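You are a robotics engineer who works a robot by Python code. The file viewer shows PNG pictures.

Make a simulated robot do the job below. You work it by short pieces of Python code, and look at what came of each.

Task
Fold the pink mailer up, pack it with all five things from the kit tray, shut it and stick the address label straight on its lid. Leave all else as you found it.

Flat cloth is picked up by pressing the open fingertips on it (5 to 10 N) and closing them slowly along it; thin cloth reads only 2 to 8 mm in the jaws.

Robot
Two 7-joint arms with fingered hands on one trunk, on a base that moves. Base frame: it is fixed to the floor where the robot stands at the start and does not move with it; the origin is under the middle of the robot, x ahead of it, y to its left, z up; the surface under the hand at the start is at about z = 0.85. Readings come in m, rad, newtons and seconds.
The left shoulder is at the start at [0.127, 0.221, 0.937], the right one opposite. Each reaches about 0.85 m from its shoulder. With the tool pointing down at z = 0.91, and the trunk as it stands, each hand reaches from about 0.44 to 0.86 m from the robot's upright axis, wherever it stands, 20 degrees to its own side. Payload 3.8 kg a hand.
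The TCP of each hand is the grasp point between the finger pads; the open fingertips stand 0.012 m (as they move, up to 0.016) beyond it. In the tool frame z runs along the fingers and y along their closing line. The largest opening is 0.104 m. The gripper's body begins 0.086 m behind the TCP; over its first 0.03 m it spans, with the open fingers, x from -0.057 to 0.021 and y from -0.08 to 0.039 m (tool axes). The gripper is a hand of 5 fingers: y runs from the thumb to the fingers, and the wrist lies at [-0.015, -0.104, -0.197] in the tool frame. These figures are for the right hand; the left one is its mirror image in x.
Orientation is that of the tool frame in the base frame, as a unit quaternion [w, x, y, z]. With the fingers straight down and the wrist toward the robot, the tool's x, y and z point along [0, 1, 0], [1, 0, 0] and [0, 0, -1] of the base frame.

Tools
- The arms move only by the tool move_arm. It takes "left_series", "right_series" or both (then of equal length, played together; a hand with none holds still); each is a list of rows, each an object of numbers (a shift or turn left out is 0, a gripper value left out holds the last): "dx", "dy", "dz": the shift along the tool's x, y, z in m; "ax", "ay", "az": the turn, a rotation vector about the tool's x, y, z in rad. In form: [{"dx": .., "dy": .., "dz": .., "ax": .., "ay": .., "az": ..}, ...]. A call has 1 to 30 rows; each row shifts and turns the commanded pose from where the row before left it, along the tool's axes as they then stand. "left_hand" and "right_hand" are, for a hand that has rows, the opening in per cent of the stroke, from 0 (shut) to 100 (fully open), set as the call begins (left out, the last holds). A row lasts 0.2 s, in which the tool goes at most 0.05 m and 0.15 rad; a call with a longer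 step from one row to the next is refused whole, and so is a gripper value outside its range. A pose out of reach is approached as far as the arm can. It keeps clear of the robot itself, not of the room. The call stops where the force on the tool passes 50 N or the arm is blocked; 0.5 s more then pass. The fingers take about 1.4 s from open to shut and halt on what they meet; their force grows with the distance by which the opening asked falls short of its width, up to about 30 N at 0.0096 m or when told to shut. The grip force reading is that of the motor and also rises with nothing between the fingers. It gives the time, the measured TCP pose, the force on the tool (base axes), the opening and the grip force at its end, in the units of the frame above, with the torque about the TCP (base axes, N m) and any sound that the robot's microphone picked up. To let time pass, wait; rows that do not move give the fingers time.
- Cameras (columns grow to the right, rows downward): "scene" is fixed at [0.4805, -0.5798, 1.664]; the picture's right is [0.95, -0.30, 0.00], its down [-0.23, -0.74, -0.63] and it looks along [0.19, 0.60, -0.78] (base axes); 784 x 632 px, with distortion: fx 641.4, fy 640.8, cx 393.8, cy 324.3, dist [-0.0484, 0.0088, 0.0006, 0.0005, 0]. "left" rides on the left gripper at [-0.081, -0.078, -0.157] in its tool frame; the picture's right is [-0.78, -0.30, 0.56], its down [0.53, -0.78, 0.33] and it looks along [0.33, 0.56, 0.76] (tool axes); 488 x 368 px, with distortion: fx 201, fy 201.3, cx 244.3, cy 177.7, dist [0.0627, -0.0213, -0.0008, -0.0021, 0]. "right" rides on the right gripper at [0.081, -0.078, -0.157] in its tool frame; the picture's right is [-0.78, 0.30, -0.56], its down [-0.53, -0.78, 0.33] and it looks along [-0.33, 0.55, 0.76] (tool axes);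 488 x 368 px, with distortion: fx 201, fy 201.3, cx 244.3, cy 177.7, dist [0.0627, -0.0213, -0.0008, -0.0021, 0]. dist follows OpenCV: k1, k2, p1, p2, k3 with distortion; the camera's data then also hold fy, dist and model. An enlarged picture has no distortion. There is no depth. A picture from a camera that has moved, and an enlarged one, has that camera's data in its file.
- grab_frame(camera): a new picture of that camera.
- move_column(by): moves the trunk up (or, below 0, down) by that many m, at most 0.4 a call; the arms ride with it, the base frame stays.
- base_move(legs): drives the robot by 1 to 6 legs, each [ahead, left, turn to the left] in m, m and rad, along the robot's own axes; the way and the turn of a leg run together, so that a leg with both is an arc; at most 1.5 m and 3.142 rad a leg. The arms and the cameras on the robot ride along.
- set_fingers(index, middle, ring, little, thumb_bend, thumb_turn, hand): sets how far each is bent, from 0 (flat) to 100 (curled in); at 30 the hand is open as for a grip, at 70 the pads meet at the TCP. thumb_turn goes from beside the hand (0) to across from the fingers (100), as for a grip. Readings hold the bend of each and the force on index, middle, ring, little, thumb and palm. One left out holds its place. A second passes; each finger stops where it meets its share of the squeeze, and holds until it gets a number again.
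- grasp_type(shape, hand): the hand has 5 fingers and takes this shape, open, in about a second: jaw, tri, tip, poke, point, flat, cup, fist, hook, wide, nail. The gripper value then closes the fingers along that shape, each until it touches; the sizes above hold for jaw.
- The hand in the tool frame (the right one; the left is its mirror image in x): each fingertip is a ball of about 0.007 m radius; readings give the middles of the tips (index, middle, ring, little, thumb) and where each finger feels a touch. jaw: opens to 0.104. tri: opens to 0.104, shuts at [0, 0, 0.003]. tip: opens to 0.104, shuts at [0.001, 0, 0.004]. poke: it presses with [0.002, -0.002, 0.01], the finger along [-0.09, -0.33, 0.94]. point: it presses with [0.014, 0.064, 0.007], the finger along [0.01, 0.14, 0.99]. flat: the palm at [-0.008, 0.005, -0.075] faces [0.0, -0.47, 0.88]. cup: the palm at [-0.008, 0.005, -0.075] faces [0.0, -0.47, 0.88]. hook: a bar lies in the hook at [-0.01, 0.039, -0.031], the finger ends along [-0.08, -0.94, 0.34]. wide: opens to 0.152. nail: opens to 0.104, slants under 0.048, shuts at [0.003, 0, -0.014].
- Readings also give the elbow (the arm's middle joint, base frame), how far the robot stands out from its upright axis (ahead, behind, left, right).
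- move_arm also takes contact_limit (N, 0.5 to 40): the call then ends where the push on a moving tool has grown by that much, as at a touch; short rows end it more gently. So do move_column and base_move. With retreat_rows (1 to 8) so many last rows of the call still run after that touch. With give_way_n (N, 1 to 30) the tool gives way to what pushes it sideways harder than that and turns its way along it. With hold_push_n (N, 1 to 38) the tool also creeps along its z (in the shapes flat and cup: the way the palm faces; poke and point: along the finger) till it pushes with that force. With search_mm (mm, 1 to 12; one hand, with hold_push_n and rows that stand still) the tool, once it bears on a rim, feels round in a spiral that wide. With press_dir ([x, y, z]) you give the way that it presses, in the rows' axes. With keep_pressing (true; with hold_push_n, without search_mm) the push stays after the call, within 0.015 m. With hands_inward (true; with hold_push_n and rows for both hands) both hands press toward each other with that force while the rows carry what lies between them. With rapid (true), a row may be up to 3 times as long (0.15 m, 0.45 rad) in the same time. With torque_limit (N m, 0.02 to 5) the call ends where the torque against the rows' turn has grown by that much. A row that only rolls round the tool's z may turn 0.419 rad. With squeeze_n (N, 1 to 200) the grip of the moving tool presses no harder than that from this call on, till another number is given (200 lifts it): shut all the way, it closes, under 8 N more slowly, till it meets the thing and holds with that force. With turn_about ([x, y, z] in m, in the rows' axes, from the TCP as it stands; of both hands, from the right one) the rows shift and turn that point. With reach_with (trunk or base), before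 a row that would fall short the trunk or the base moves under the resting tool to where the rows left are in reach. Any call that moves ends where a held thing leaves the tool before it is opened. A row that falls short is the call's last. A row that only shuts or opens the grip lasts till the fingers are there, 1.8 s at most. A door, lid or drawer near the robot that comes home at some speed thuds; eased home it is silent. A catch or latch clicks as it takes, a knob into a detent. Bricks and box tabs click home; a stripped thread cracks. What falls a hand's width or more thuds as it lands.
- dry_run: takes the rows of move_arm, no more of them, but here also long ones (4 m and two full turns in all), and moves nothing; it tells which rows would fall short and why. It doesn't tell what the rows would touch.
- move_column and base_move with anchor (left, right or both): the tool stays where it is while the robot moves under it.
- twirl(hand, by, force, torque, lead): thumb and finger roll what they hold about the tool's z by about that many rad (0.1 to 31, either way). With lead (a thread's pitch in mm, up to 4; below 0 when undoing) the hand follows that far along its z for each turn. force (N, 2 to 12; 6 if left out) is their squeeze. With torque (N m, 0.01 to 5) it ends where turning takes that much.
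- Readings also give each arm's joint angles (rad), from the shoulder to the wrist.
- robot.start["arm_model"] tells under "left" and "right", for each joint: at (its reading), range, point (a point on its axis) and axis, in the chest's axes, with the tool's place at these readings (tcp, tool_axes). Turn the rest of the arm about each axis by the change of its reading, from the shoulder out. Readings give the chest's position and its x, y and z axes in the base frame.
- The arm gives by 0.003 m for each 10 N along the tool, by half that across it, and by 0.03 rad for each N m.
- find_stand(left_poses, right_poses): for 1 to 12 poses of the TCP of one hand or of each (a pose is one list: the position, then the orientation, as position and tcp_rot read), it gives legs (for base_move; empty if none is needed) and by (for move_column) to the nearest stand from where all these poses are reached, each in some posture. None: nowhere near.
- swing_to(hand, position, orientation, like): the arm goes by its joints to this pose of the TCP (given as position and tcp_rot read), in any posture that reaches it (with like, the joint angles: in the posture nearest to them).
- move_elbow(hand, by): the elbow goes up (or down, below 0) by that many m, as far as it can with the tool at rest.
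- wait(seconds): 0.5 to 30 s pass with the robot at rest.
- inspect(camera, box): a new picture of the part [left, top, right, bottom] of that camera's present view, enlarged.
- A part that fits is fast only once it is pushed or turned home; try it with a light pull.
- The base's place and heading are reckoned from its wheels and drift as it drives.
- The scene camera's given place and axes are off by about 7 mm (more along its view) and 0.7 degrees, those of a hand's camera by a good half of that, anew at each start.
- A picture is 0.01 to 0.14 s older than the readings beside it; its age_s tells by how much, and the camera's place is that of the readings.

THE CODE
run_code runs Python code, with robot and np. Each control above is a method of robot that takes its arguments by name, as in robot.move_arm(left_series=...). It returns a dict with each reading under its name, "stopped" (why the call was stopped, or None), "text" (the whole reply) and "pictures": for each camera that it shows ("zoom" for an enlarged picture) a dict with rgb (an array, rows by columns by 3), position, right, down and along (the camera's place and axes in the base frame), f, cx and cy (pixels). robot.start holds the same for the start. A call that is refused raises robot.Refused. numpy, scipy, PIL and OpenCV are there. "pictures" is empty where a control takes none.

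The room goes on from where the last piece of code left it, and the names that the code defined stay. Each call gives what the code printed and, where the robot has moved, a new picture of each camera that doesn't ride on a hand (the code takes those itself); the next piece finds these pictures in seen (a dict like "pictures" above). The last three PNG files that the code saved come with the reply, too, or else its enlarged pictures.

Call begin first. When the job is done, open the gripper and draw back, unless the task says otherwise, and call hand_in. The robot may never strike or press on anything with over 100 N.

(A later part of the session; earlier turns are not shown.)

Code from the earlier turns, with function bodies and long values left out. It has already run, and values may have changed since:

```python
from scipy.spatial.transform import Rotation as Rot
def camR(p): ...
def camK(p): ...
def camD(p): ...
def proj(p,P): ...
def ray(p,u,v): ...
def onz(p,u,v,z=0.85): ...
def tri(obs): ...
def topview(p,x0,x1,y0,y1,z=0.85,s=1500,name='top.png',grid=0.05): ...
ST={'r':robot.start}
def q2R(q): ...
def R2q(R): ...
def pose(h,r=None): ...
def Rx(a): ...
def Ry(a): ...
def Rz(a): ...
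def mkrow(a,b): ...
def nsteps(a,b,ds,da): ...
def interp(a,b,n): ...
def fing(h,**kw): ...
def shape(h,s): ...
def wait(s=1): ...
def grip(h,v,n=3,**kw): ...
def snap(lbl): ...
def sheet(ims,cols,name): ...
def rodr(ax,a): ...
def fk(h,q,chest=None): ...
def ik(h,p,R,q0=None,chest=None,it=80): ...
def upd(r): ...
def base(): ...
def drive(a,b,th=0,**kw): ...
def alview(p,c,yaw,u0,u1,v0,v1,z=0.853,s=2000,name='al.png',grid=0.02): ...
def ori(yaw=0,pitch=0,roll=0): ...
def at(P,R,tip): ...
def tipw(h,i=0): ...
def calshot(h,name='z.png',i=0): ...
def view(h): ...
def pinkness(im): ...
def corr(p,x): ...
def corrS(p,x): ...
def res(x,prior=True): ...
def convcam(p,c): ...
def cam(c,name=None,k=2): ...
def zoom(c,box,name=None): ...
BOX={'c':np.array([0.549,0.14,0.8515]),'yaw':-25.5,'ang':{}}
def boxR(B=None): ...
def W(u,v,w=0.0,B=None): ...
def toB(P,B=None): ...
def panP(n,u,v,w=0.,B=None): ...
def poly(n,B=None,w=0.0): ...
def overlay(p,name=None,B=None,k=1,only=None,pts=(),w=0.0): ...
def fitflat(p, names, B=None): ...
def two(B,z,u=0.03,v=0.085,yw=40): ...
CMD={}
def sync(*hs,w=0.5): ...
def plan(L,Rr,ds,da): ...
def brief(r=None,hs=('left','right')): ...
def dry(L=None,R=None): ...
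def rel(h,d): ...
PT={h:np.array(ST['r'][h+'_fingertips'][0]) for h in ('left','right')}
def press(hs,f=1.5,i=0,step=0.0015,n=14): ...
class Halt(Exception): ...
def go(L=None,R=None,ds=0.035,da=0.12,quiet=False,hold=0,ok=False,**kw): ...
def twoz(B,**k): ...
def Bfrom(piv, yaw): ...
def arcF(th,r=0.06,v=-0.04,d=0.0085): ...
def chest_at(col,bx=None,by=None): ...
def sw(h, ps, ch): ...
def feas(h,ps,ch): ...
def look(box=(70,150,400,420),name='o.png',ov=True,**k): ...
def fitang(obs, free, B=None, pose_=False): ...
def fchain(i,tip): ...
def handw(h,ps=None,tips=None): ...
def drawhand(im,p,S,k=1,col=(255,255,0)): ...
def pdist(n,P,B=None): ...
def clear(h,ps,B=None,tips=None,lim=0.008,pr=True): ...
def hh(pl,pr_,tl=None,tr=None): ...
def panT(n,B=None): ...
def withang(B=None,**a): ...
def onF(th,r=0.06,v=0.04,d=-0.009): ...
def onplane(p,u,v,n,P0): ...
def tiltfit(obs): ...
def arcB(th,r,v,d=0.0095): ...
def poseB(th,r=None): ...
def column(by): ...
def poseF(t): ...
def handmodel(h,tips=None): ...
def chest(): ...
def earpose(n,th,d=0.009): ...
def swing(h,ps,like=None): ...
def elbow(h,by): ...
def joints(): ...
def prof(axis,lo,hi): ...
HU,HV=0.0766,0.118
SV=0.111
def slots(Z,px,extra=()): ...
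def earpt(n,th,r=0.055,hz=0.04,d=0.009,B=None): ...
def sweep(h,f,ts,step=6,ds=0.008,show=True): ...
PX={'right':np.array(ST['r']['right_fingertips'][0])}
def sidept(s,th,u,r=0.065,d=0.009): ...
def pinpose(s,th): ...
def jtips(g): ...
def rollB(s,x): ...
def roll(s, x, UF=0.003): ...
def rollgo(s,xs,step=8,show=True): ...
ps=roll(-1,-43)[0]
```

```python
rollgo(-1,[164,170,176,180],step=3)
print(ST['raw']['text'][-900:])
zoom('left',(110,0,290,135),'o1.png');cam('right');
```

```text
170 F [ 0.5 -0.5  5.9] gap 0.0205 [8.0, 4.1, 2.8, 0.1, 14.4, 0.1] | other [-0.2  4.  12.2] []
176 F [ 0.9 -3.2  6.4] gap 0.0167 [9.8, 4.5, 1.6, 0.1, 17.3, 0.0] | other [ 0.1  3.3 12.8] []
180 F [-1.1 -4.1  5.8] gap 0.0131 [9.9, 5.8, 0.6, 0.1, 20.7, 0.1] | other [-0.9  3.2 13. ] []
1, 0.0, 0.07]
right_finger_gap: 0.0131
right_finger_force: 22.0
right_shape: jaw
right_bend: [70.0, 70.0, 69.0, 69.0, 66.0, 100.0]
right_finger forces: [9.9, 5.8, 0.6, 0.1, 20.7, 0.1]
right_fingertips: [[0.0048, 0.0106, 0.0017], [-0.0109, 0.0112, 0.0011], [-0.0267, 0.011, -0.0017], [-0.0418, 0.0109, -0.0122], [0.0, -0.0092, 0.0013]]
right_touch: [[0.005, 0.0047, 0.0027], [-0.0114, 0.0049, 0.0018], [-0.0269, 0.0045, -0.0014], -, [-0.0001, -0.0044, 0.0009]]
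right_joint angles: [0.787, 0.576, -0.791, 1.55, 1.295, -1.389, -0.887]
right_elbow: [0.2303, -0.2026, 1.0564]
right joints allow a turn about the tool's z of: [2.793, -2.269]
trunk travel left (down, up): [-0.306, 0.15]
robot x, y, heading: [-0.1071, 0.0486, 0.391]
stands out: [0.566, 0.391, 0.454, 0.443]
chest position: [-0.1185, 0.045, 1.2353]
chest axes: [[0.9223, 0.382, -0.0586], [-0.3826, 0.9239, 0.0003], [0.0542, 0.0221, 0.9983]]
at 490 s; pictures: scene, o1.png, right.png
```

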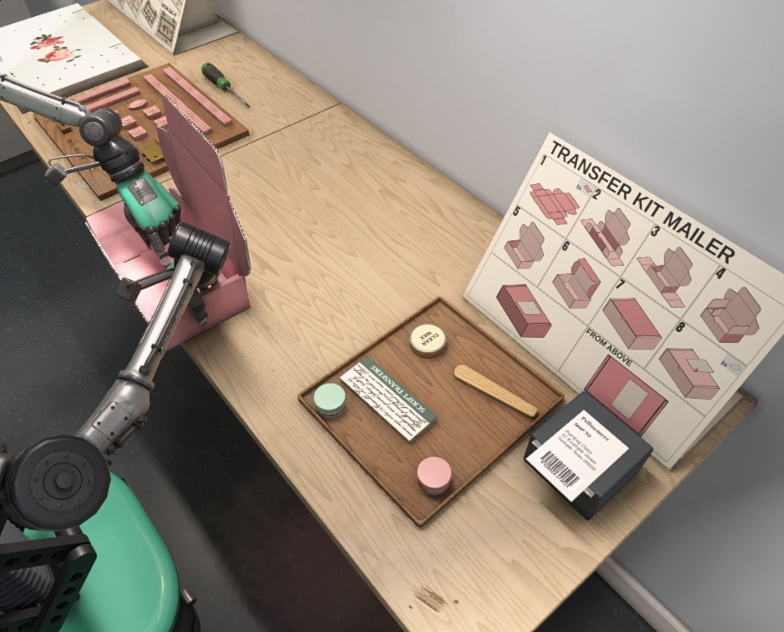

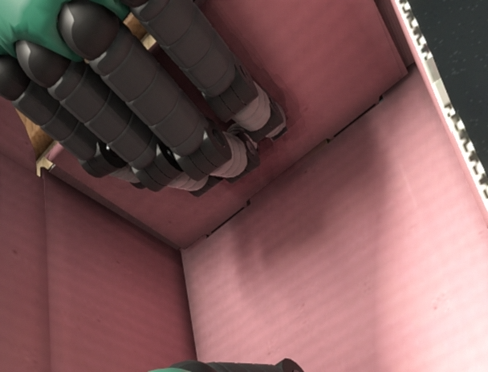

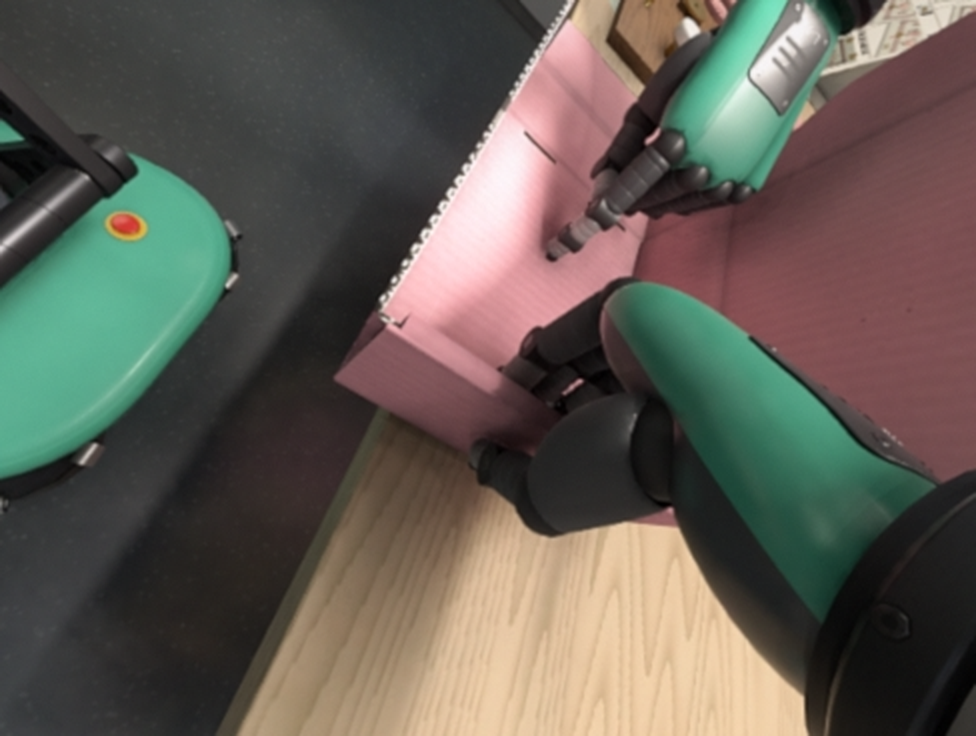

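```python
print(ST['raw'].keys())
r=grip('right',0,5); print(r['text'])
zoom('left',(150,10,280,110),'o1.png');
```

```text
dict_keys(['stopped', 'text', 'time', 'left_position', 'left_tcp_rot', 'left_wrist_force', 'left_moment', 'left_finger_gap', 'left_finger_force', 'left_shape', 'left_bend', 'left_finger forces', 'left_fingertips', 'left_touch', 'left_joint angles', 'left_elbow', 'right_position', 'right_tcp_rot', 'right_wrist_force', 'right_moment', 'right_finger_gap', 'right_finger_force', 'right_shape', 'right_bend', 'right_finger forces', 'right_fingertips', 'right_touch', 'right_joint angles', 'right_elbow', "right joints allow a turn about the tool's z of", 'trunk travel left (down, up)', 'robot x, y, heading', 'stands out', 'chest position', 'chest axes', 'pictures'])
time: 490.8
left_position: [0.3146, 0.3427, 0.8686]
left_tcp_rot: [-0.072, 0.964, 0.254, -0.019]
left_wrist_force: [-0.4, 2.6, 12.5]
left_mean force: [-1.61, 2.86, 12.75]
left_moment: [-0.74, -0.23, -0.03]
left_finger_gap: 0.0275
left_finger_force: 5.9
left_shape: fingers
left_bend: [29.0, 100.0, 100.0, 100.0, 100.0, 93.0]
left_finger forces: [12.4, 0.0, 0.0, 0.0, 0.0, 0.1]
left_fingertips: [[-0.014, 0.0632, 0.0], [0.01, -0.007, -0.0571], [0.0249, -0.0101, -0.0617], [0.0373, -0.0101, -0.0673], [-0.0114, 0.0365, -0.0344]]
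left_touch: [[-0.0127, 0.0695, 0.0052], -, -, -, -]
left_joint angles: [1.581, 0.653, -1.957, 1.44, 2.009, -0.792, -0.901]
left_elbow: [0.0039, 0.5068, 1.2119]
right_position: [0.3742, 0.1404, 0.8855]
right_tcp_rot: [0.01, -0.169, 0.984, -0.051]
right_wrist_force: [0.7, -2.1, 6.2]
right_mean force: [1.14, -3.22, 6.29]
right_moment: [-0.02, 0.03, 0.08]
right_finger_gap: 0.009
right_finger_force: 30.0
right_shape: jaw
right_bend: [70.0, 70.0, 69.0, 70.0, 66.0, 100.0]
right_finger forces: [12.4, 7.8, 1.0, 0.1, 24.6, 0.0]
right_fingertips: [[0.0052, 0.0088, 0.0031], [-0.0109, 0.0089, 0.002], [-0.0275, 0.0098, -0.0014], [-0.0423, 0.0091, -0.0124], [-0.0003, -0.0103, 0.0017]]
right_touch: [[0.0047, 0.0054, 0.0033], [-0.011, 0.0046, 0.0022], [-0.0273, 0.0037, -0.0005], -, [0.0004, -0.0046, 0.0012]]
right_joint angles: [0.787, 0.578, -0.791, 1.553, 1.295, -1.388, -0.887]
right_elbow: [0.23, -0.2034, 1.0574]
right joints allow a turn about the tool's z of: [2.793, -2.269]
trunk travel left (down, up): [-0.306, 0.15]
robot x, y, heading: [-0.1071, 0.0487, 0.391]
stands out: [0.566, 0.391, 0.454, 0.443]
chest position: [-0.1186, 0.0455, 1.2353]
chest axes: [[0.9222, 0.3822, -0.0587], [-0.3829, 0.9238, 0.0], [0.0542, 0.0225, 0.9983]]
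at 491 s; pictures: scene, o1.png
```

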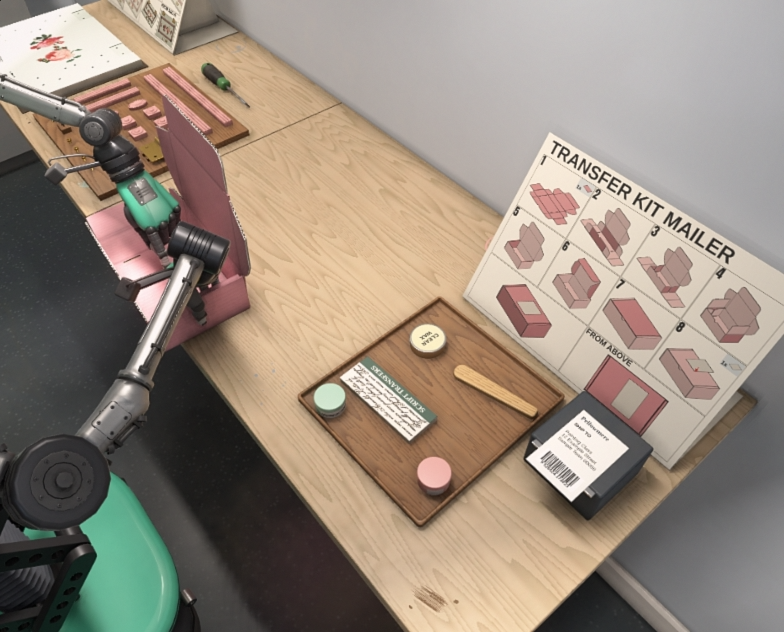

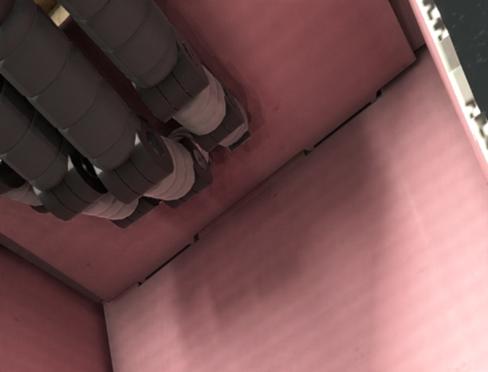

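```python
KNOWN=('left_','right_','time','trunk travel','robot x','stands out','chest','left joints allow','right joints allow')
_upd=upd
LOG=[]
def upd(r):
    ex=[l for l in r['text'].split('\n') if l.strip() and not l.startswith(KNOWN)]
    if ex: LOG.append((r.get('time'),ex)); print('  [%.0f]'%r.get('time',0),' | '.join(ex))
    return _upd(r)
def brief(r=None,hs=('left','right')):
    r=r or ST['r']
    for h in hs:
        e=r[h+'_position']-CMD[h][0]; ea=np.linalg.norm(Rot.from_matrix(pose(h,r)[1].T@CMD[h][1]).as_rotvec())
        print(h[0].upper(),'tip',np.round(tipw(h),4),'err',np.round(e*1000,1),round(ea,3),'F',r[h+'_wrist_force'],'gap',r[h+'_finger_gap'],'ff',r[h+'_finger forces'])
grip('right',14,4);brief()
grip('right',24,4);brief()
zoom('left',(150,10,280,110),'o1.png');cam('right');
```

```text
[494] heard: click, click
L tip [0.4142 0.1375 0.8594] err [ 0.3 -1.1  6.9] 0.029 F [-0.4  4.4 12.3] gap 0.0277 ff [12.7, 0.0, 0.0, 0.0, 0.0, 0.0]
R tip [0.3954 0.0041 0.882 ] err [ 0.3 -1.2  4.8] 0.003 F [-0.1 -0.1  0.4] gap 0.0152 ff [0.0, 0.0, 0.0, 0.1, 0.0, 0.0]
L tip [0.4145 0.1375 0.8592] err [ 0.3 -1.1  6.9] 0.028 F [-0.7  4.3 12.5] gap 0.0277 ff [12.8, 0.0, 0.1, 0.0, 0.0, 0.0]
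R tip [0.395  0.0094 0.8804] err [ 0.2 -1.1  4.7] 0.003 F [ 0.5 -0.7  0. ] gap 0.0251 ff [0.1, 0.0, 0.0, 0.0, 0.0, 0.0]
at 495 s; pictures: scene, o1.png, right.png
```

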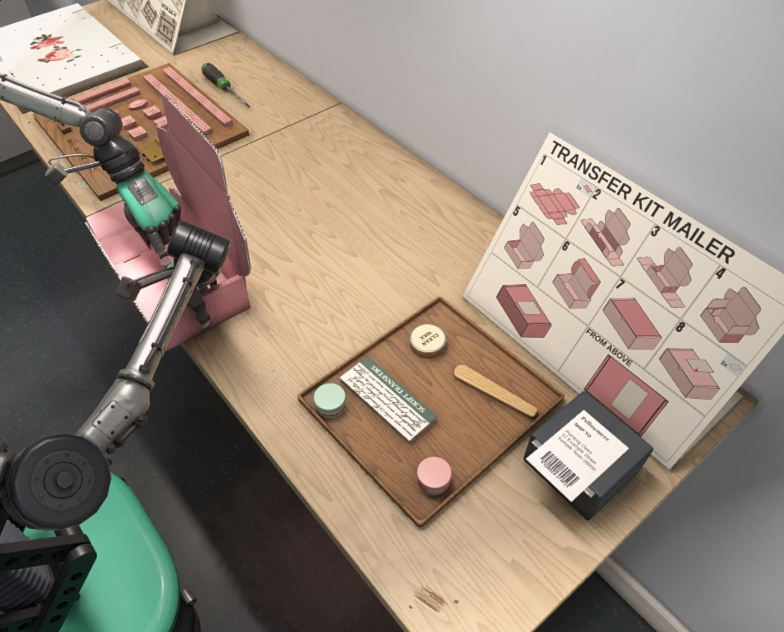

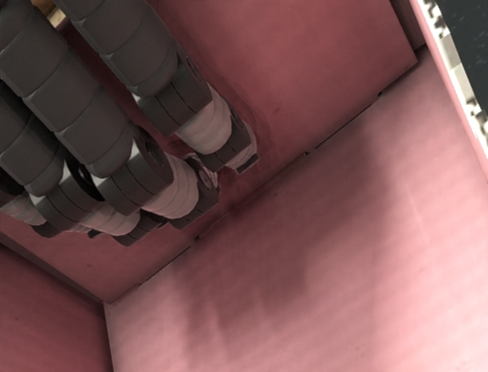

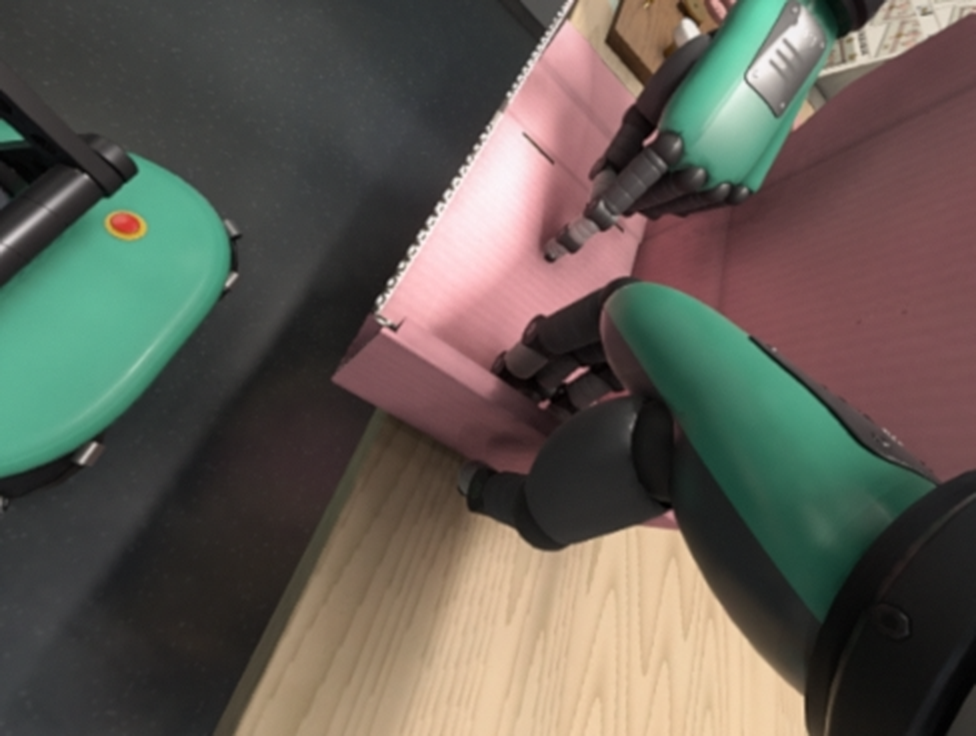

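```python
BOX['ang'].update(SR=90,TR=90,IR=90)
grip('right',35,3);sync('right')
go(R=[rel('right',[0,0,0.07]),(CMD['right'][0]+[-0.01,-0.03,0.13],ori(78,-5))],ds=0.02,quiet=True)
go(L=[rel('left',[0,0,0.03]),rel('left',[-0.02,0.10,0.06]),rel('left',[-0.02,0.2,0.09])],ds=0.025,quiet=True)
shape('right','point');fing('right',thumb_bend=100,thumb_turn=100);sync(w=1.5)
PT['right']=np.array(ST['r']['right_fingertips'][0]);print(ST['r']['right_fingertips'])
column(-0.06)
elbow('left',-0.1);sync();joints()
pR=cam('right',False);pL=cam('left',False);overlay(pR,'o1.png',k=2);overlay(pL,'o2.png',k=2);Z=look((70,130,330,400))
```

```text
[[0.0139, 0.063, -0.0001], [-0.0108, -0.0067, -0.0575], [-0.0254, -0.0099, -0.0622], [-0.0368, -0.0098, -0.0664], [0.0112, 0.0374, -0.0348]]
col None [-0.0741  0.087   1.1753] [-0.247, 0.209]
left [1.058, 1.094, -0.768, 1.609, 1.71, -1.56, -1.031] [0.0925 0.561  1.0978] None
left [1.059, 1.094, -0.771, 1.609, 1.71, -1.56, -1.031] [0.0925 0.561  1.0978]
right [1.03, 0.698, -0.586, 1.845, 1.459, -1.667, -0.478] [ 0.1697 -0.3095  1.0457]
at 510 s; pictures: scene, o1.png, o2.png, o.png
```

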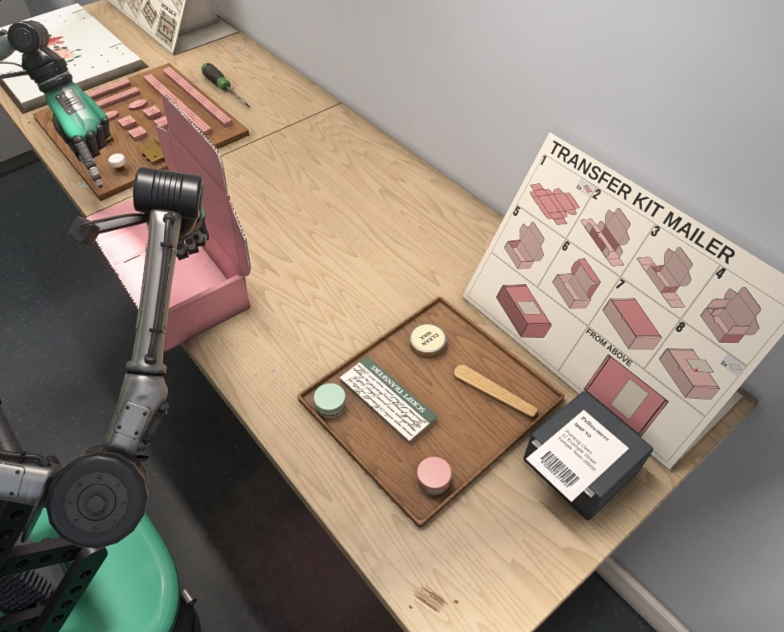

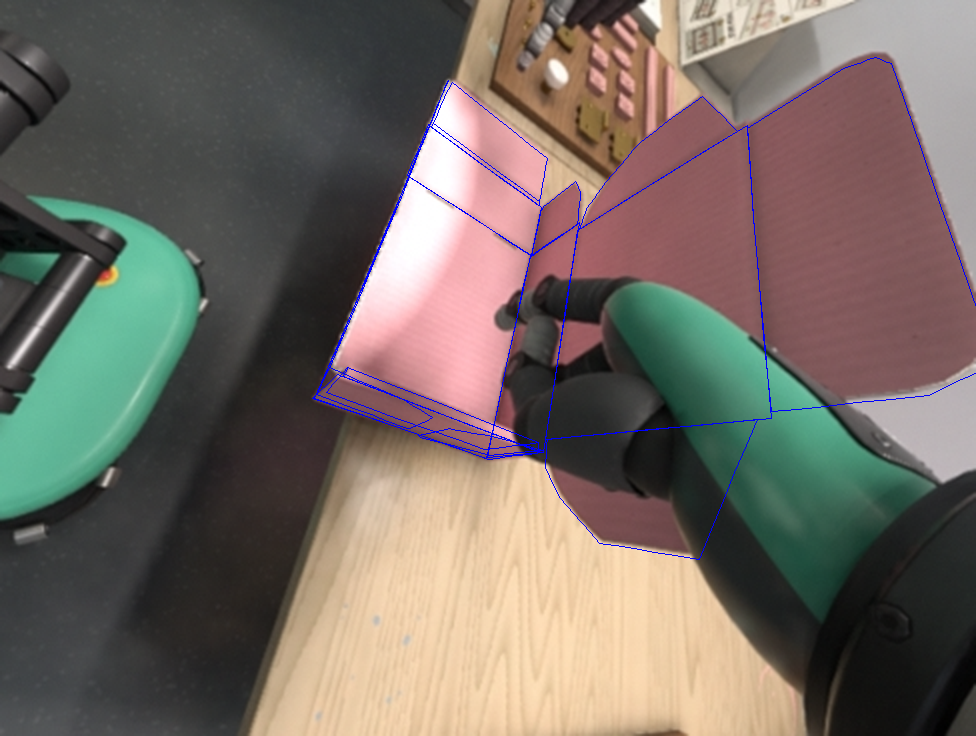

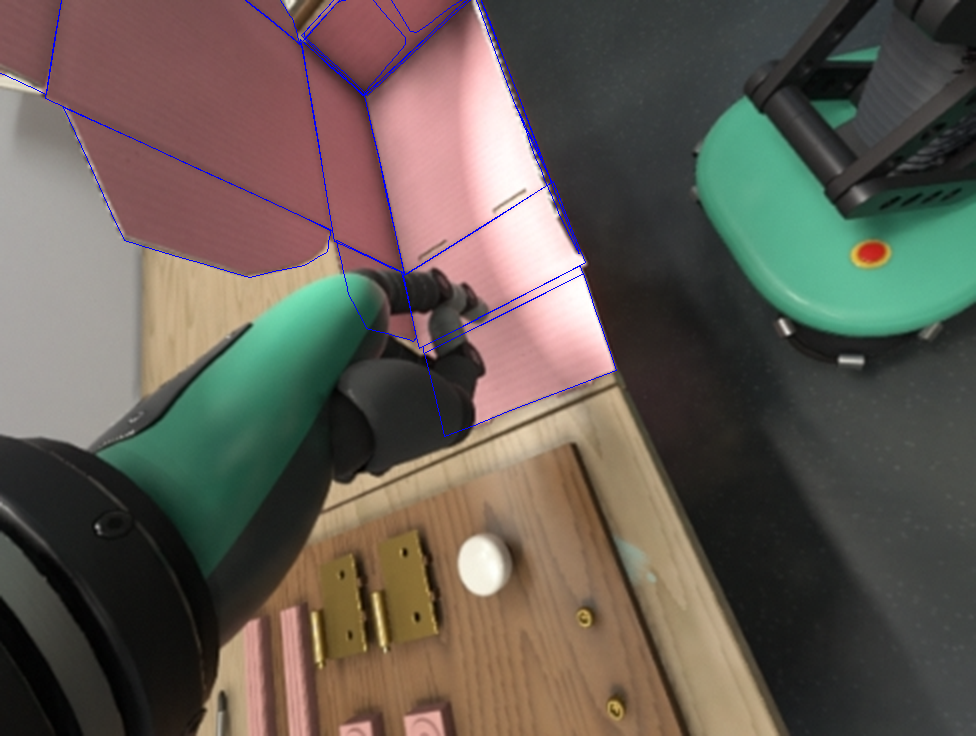

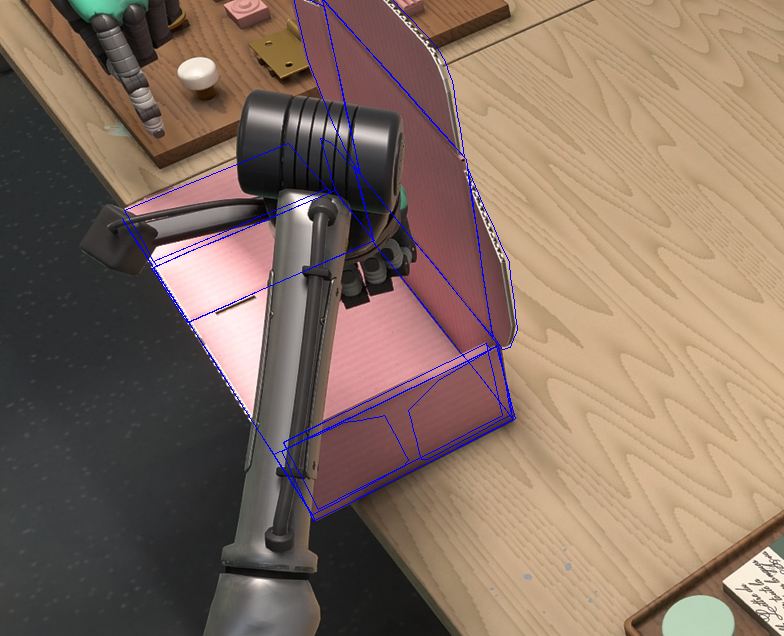

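```python
Rh=ori(80+BOX['yaw'],-10); hp=at(W(0.0,0.005,0.011),Rh,PT['right']); clear('right',hp,lim=0.02)
PT['left']=np.array(ST['r']['left_fingertips'][0])
for n in ('eBL','eFL'):
    for t in (-12,0,45,90,133):
        ps=earpose(n,t); print(n,t,sw('left',[ps],chest()),hh(ps,hp),end=' '); clear('left',ps,withang(**{n:max(t,0)},**({'eBL':90} if n=='eFL' else {})),lim=0.008)
p0_=earpose('eBL',-12); off=boxR()@np.array([0,0.04,0.0])
r=dry(L=[(p0_[0]+off+[-0.03,0,0.04],p0_[1]),(p0_[0]+off,p0_[1]),p0_]+[earpose('eBL',t) for t in (45,90,133)]+[earpose('eFL',t) for t in (-12,45,90,133)])
assert 'every row' in r['text']
go(R=[at(W(0.0,0.005,0.12),Rh,PT['right']),at(W(0.0,0.005,0.03),Rh,PT['right'])],ds=0.025,quiet=True)
go(R=hp,ds=0.01,quiet=True);press(['right'],10,step=0.002)
go(L=[(p0_[0]+off+[-0.03,0,0.04],p0_[1]),(p0_[0]+off,p0_[1]),p0_],ds=0.02)
overlay(cam('left',False),'o1.png',k=2)
```

```text
r ['base:ix3 3', 'B:lt1 19', 'lid:palm 13', 'table:ix3 6']
eBL -12 [0.5687] (0.177, 'ix2', 'ix2') l []
eBL 0 [0.5573] (0.174, 'ix2', 'ix2') l ['eBL:ix2 -1']
eBL 45 [0.4903] (0.145, 'ix3', 'ix2') l ['eBL:ix2 -2']
eBL 90 [0.4219] (0.103, 'ix3', 'ix2') l ['eBL:ix2 -2']
eBL 133 [0.4146] (0.066, 'ix3', 'ix2') l ['eBL:ix2 -2']
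eFL -12 [0.3277] (0.179, 'ix3', 'ix2') l []
eFL 0 [0.3398] (0.176, 'ix3', 'ix2') l ['eFL:ix2 -4']
eFL 45 [0.3865] (0.146, 'ix3', 'ix2') l ['eFL:ix2 -2']
eFL 90 [0.4195] (0.104, 'ix3', 'ix2') l ['eFL:ix2 -1']
eFL 133 [0.4217] (0.068, 'ix3', 'ix2') l ['eFL:ix3 0']
every row is in reach
left fingertips at the last pose, as now bent (base frame): [[0.287, 0.318, 0.897], [0.268, 0.386, 0.957], [0.279, 0.397, 0.964], [0.289, 0.404, 0.968], [0.274, 0.34, 0.932]]
R tip [0.4139 0.1093 0.8594] err [-0.1 -0.2  5.2] 0.025 F [-1.1 -2.9 11.1] gap 0.0275 ff [10.6, 0.0, 0.1, 0.0, 0.1, 0.0]
L tip [0.5206 0.2749 0.8927] err [0.1 1.6 2.6] 0.006 F [-0.2  0.7 -0.5] gap 0.0279 ff [0.1, 0.0, 0.1, 0.0, 0.0, 0.1]
at 519 s; pictures: scene, o1.png
```

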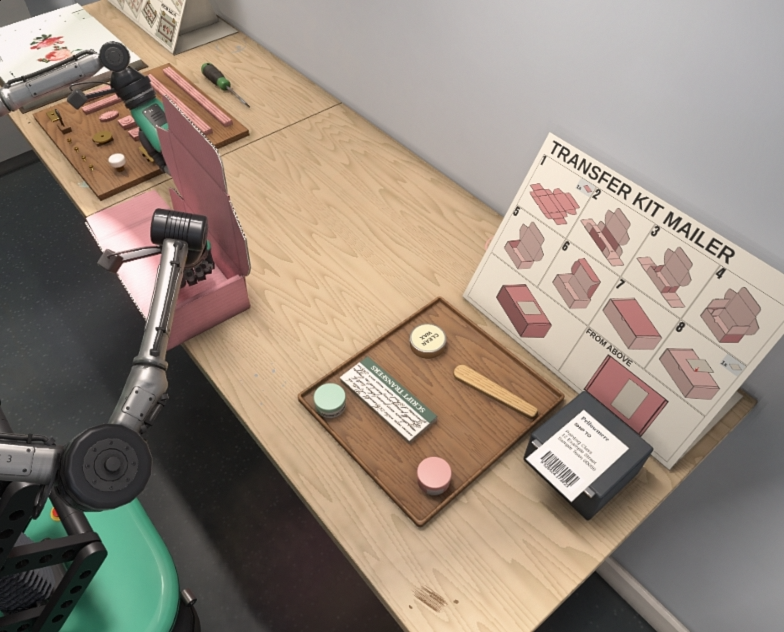

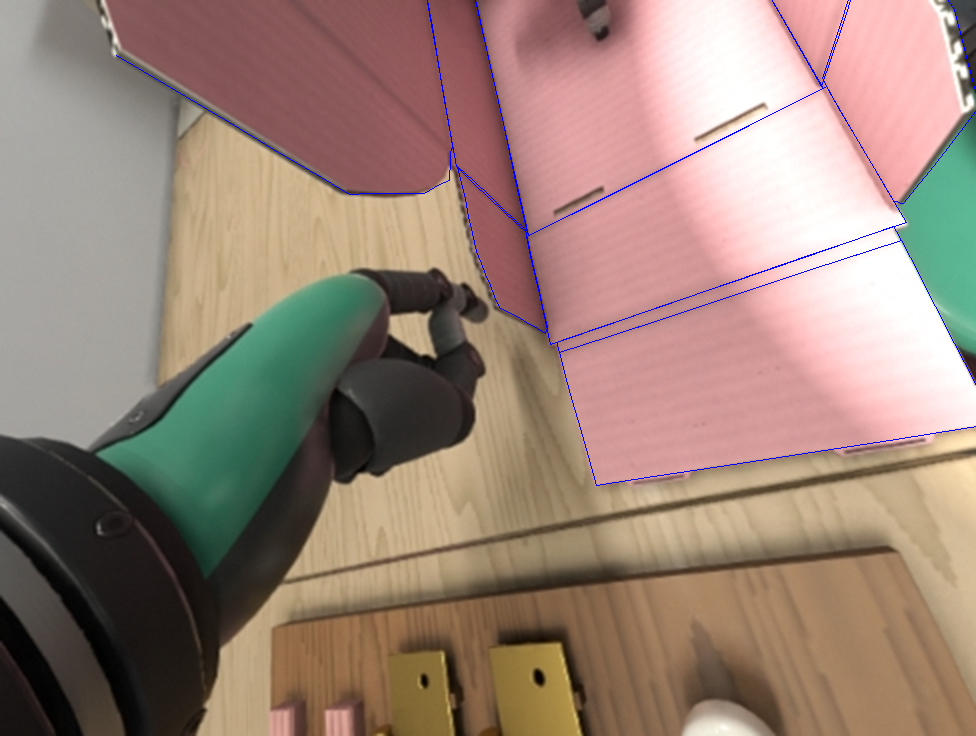

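```python
sweep('left',lambda t:earpose('eBL',t),[-12,20,50,90,134])
sweep('left',lambda t:earpose('eBL',t),[134,68],step=10,ds=0.012)
BOX['ang']['eBL']=87
overlay(cam('left',False),'o1.png',k=2)
p1=earpose('eFL',-14)
go(L=[rel('left',[0,0.03,0.02]),rel('left',[-0.03,0.05,0.06]),(p1[0]+[0,0.01,0.06],p1[1]),p1],ds=0.02)
overlay(cam('left',False),'o2.png',k=2);joints()
```

```text
20 F [-0.3  1.2  0.5] [0.9, 0.0, 0.0, 0.0, 0.1, 0.1] | other [-0.4 -2.7  9.8]
50 F [0.6 0.8 0.1] [0.7, 0.0, 0.1, 0.0, 0.0, 0.0] | other [-0.8 -2.  10.6]
90 F [ 0.2  0.6 -1.5] [0.8, 0.1, 0.0, 0.0, 0.0, 0.0] | other [-1.3 -3.2 10.5]
134 F [-0.6  1.4  0.8] [0.9, 0.0, 0.1, 0.0, 0.1, 0.0] | other [-1.4 -2.2  9.4]
68 F [-0.2  0.1 -0.2] [0.1, 0.0, 0.0, 0.1, 0.1, 0.0] | other [-0.2 -3.4  8.7]
L tip [0.3155 0.2798 0.89  ] err [-0.3 -1.3  0.6] 0.006 F [-0.2  0.3  0.3] gap 0.0281 ff [0.0, 0.0, 0.0, 0.1, 0.0, 0.0]
left [0.611, 1.578, -0.75, 2.236, 1.667, -0.817, -0.454] [-0.015   0.6022  1.1626]
right [0.937, 0.489, -0.852, 1.641, 1.162, -1.426, -0.511] [ 0.1771 -0.2479  1.0045]
at 534 s; pictures: scene, o1.png, o2.png
```

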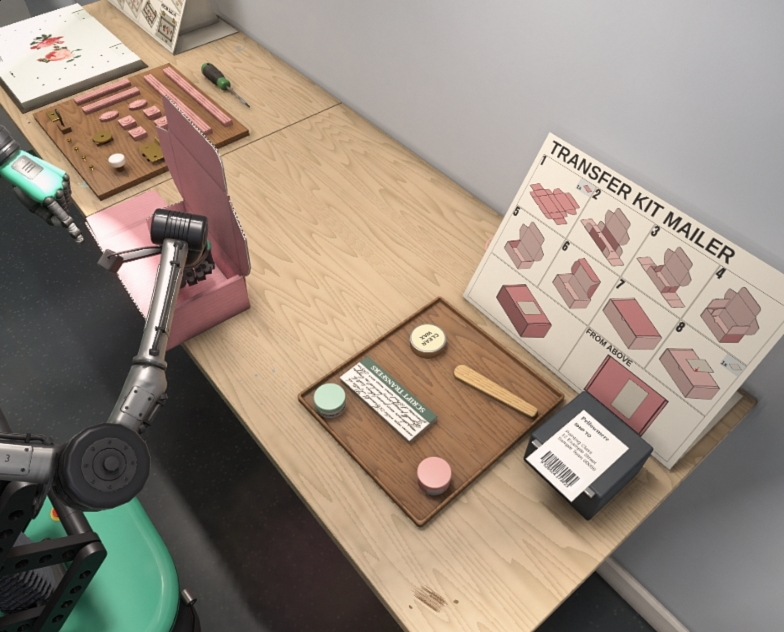

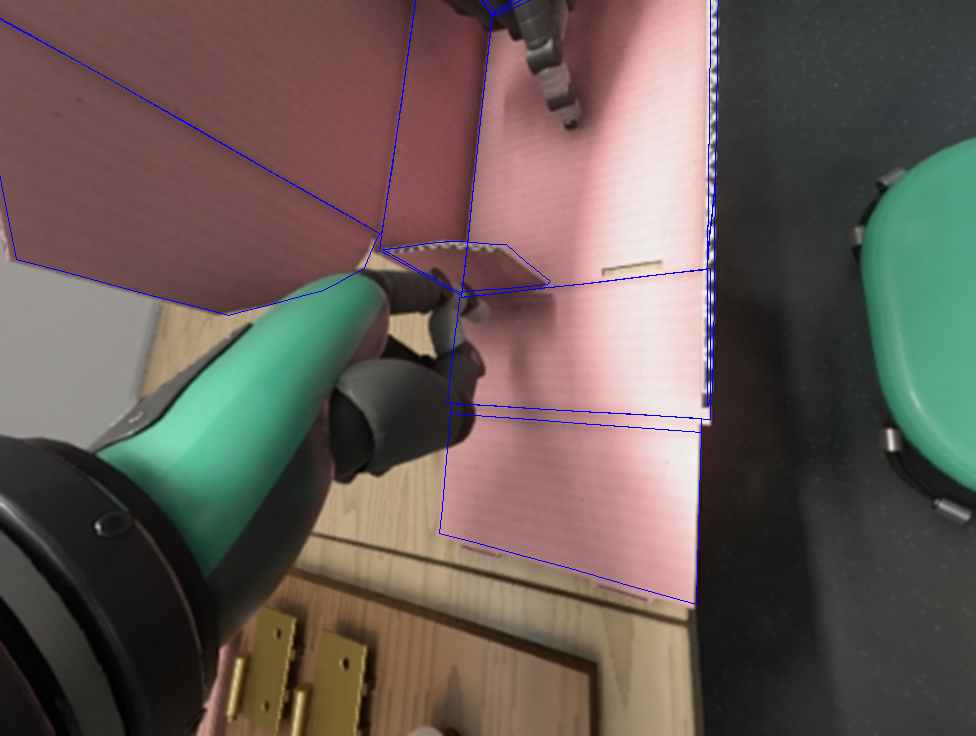

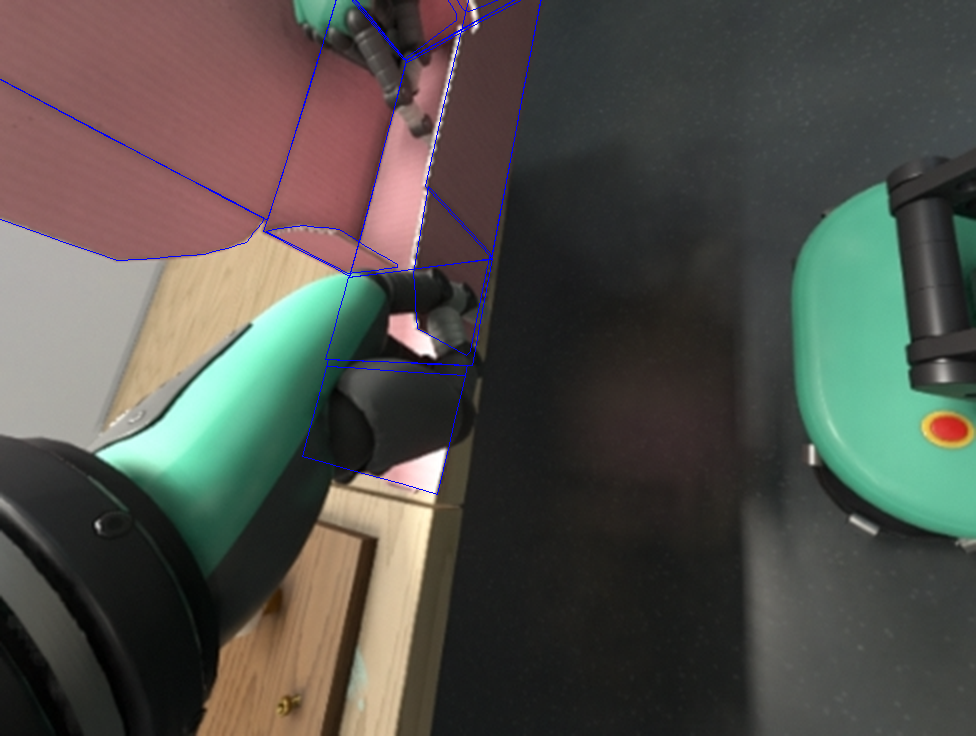

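```python
elbow('left',-0.08);sync('left')
go(L=p1,quiet=True)
sweep('left',lambda t:earpose('eFL',t),[-14,20,50,90,134])
sweep('left',lambda t:earpose('eFL',t),[134,65],step=10,ds=0.012)
BOX['ang']['eFL']=87
go(L=rel('left',[0,0.04,0.04]),quiet=True)
pL=cam('left',False);overlay(pL,'o2.png',k=2);pR=cam('right',False);overlay(pR,'o1.png',k=2);joints()
```

```text
[535] left hand out of reach, approached as far as the arm can: row 1
left [0.611, 1.578, -0.75, 2.236, 1.667, -0.817, -0.454] [-0.015   0.6022  1.1626] None
20 F [-1.2 -1.3 -0.1] [1.0, 0.0, 0.1, 0.1, 0.1, 0.0] | other [-0.5 -2.1  9.8]
50 F [-0.7  0.5 -0.4] [1.0, 0.0, 0.0, 0.0, 0.1, 0.1] | other [-0.5 -2.3  9.2]
90 F [-1.1 -0.   0. ] [0.8, 0.0, 0.1, 0.1, 0.0, 0.0] | other [-1.3 -1.7  9.5]
134 F [0.6 0.3 1.7] [1.1, 0.0, 0.0, 0.1, 0.0, 0.0] | other [-0.1 -2.7 10.6]
65 F [-0.7  0.1  0.5] [0.0, 0.1, 0.1, 0.0, 0.0, 0.0] | other [-0.5 -3.8  9.6]
left [0.834, 1.241, -0.681, 1.883, 1.723, -1.232, -0.688] [0.0474 0.5809 1.0999]
right [0.939, 0.489, -0.852, 1.644, 1.164, -1.429, -0.508] [ 0.1781 -0.247   1.0033]
at 545 s; pictures: scene, o2.png, o1.png
```

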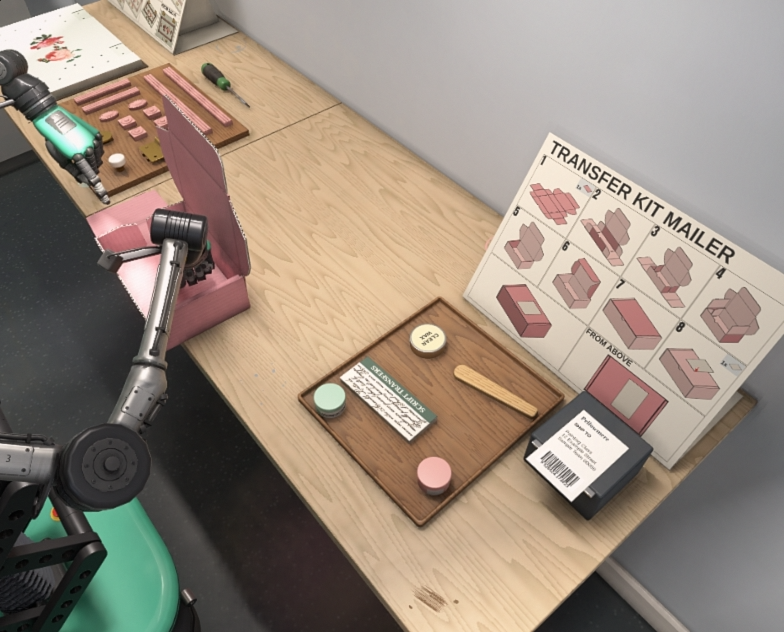

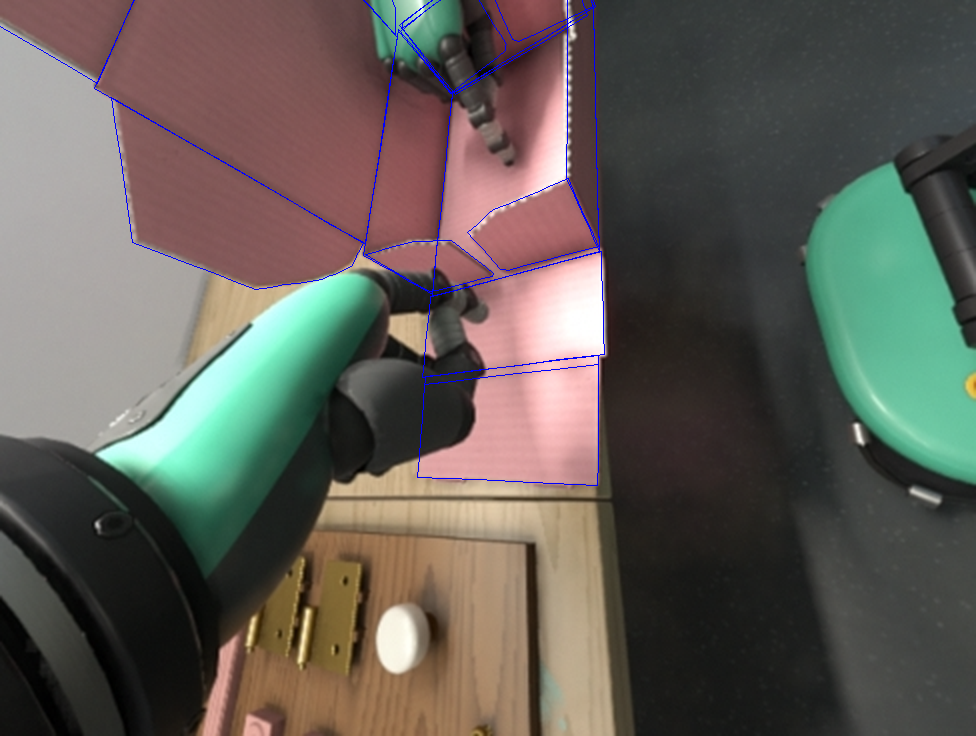

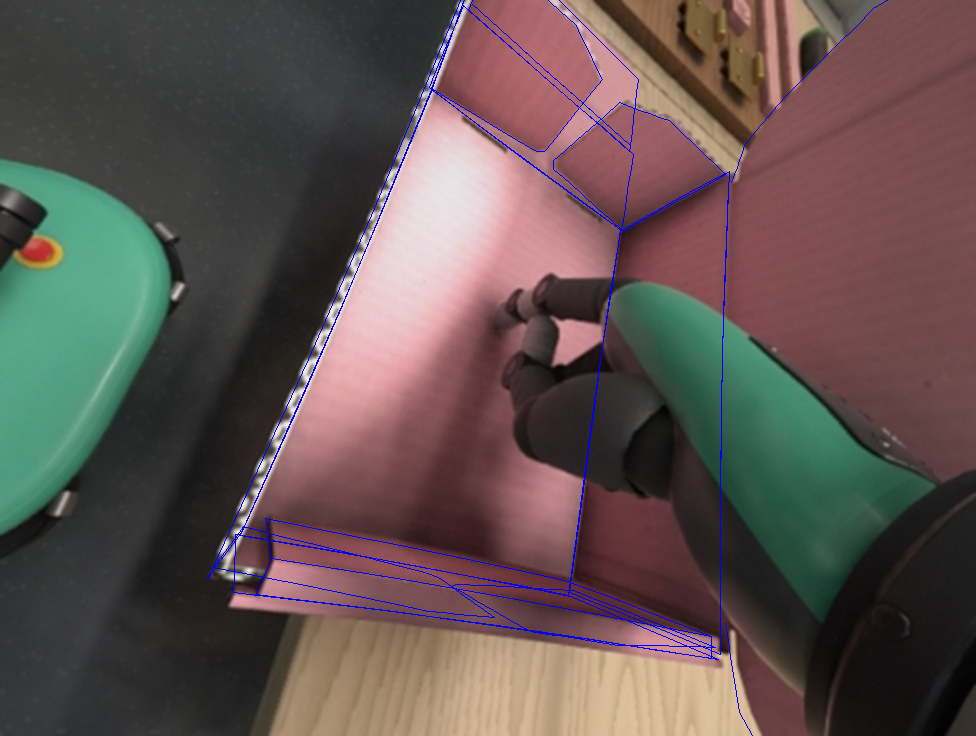

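```python
print(onz(pL,599/2,502/2),onz(pL,618/2,730/2),W(-0.078,0.183))
Rh2=ori(92+BOX['yaw'],-10)
clear('right',at(W(-0.066,0.05,0.016),Rh2,PT['right']),lim=0.012)
go(R=[at(W(0,0.005,0.018),Rh,PT['right']),at(W(-0.03,0.04,0.018),Rh,PT['right']),at(W(-0.058,0.05,0.016),Rh2,PT['right'])],ds=0.012,quiet=True)
go(R=at(W(-0.068-0.011,0.05,0.016),Rh2,PT['right']),ds=0.003)
go(R=[at(W(-0.05,0.045,0.02),Rh2,PT['right']),at(W(-0.01,0.03,0.022),Rh,PT['right'])],ds=0.012,quiet=True)
pL=cam('left');Z=look((70,130,330,400),ov=False)
```

```text
[0.3532 0.3903 0.85  ] [0.352  0.4929 0.85  ] [0.3425 0.2905 0.8515]
r ['base:ix3 8', 'F:ix3 4']
R tip [0.3368 0.1591 0.8659] err [ 0.1  1.1 -1.6] 0.007 F [ 0.1 -0.2  0.2] gap 0.0278 ff [0.5, 0.1, 0.1, 0.1, 0.1, 0.1]
at 550 s; pictures: scene, left.png, o.png
```

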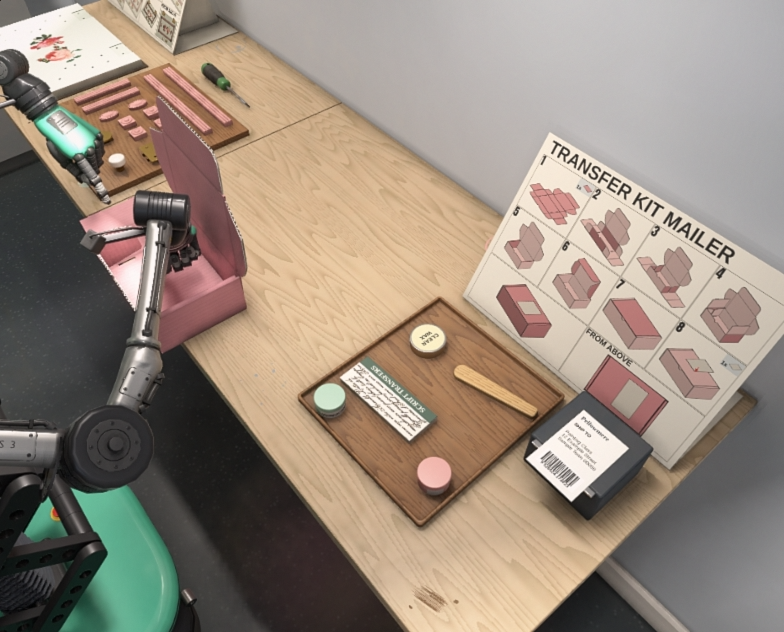

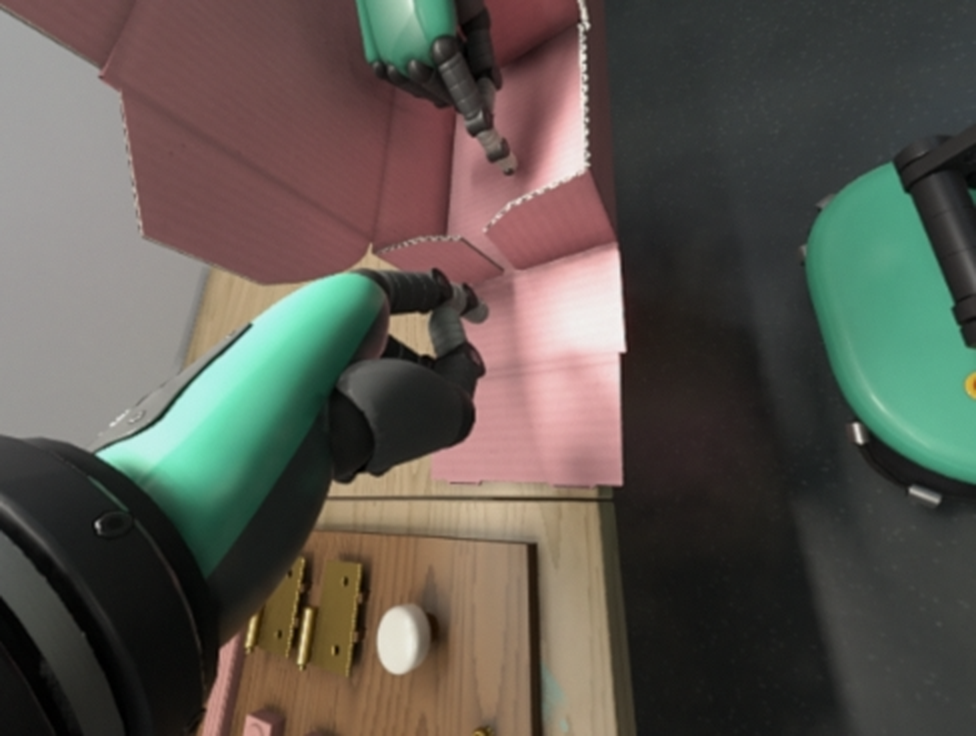

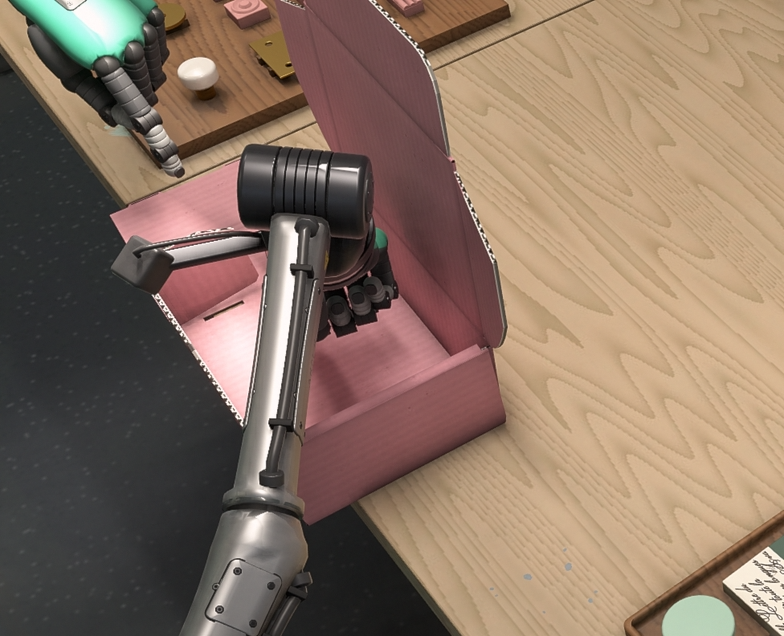

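```python
fitang([(Z,'base',(-0.0405,SV),(224,311)),(Z,'IL',(-0.0712,0.274),(111,214)),(pL,'IL',(0.0712,0.274),(433/2,479/2)),(pL,'IL',(-0.0712,0.274),(623/2,485/2)),(pL,'SL',(-0.078,0.1935),(626/2,352/2)),(Z,'SR',(0.078,-HV),(506,421))],[],pose_=True)
column(0.07)
fing('left',index=0);sync(w=1.5);PX['left']=np.array(ST['r']['left_fingertips'][0]);print(PX)
EDGE=lambda b: 0.3605-0.0185*b
UIN=float(toB([EDGE(0.29)-0.012,0.29,0.85])[0]);print(UIN)
def pinpose(s,th):
    h='left' if s>0 else 'right'
    return at(sidept(s,th,np.interp(th,[15,45],[UIN,-0.04]),r=np.interp(th,[10,40],[0.06,0.052])),ori(BOX['yaw']-s*32,np.interp(th,[0,90],[28,20])),PX[h])
for t in (-15,0,15,30,50,70,88): print(t,sw('left',[pinpose(1,t)],chest()),end=' ');clear('left',pinpose(1,t),withang(SL=max(0,t)),lim=0.008)
p1=pinpose(1,-17)
way=[at([0.34,0.35,0.95],ori(-55,20),PX['left']),at([0.295,0.34,0.90],ori(-45,28),PX['left']),at([0.295,0.32,0.826],p1[1],PX['left']),p1]
dry(L=way+[pinpose(1,t) for t in (30,60,88)])
```

```text
{} [ 0.4048  0.107  -1.4875] res [ 0.3  0.8 -1.1  1.3 -1.8 -0.  -1.1  0.4 -1.2 -0.8 -1.  -0.9]
col None [-0.0918  0.088   1.2433] [-0.317, 0.139]
{'right': array([ 0.0117,  0.0958, -0.0255]), 'left': array([-0.0121,  0.0981, -0.0261])}
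-0.06642521321130428
-15 [0.4313] l []
0 [0.4203] l ['SL:ix3 -1', 'TL:ix3 3', 'IL:ix2 7']
15 [0.4029] l ['SL:ix3 0', 'TL:ix3 5']
30 [0.3925] l ['SL:ix3 1', 'TL:ix2 6']
50 [0.3797] l ['SL:ix3 0']
70 [0.3618] l ['SL:ix3 1']
88 [0.3492] l ['eFL:ix3 3', 'SL:ix3 1']
every row is in reach
left fingertips at the last pose, as now bent (base frame): [[0.255, 0.356, 0.904], [0.152, 0.4, 0.897], [0.151, 0.416, 0.901], [0.152, 0.428, 0.905], [0.195, 0.369, 0.89]]
at 556 s; pictures: scene
```

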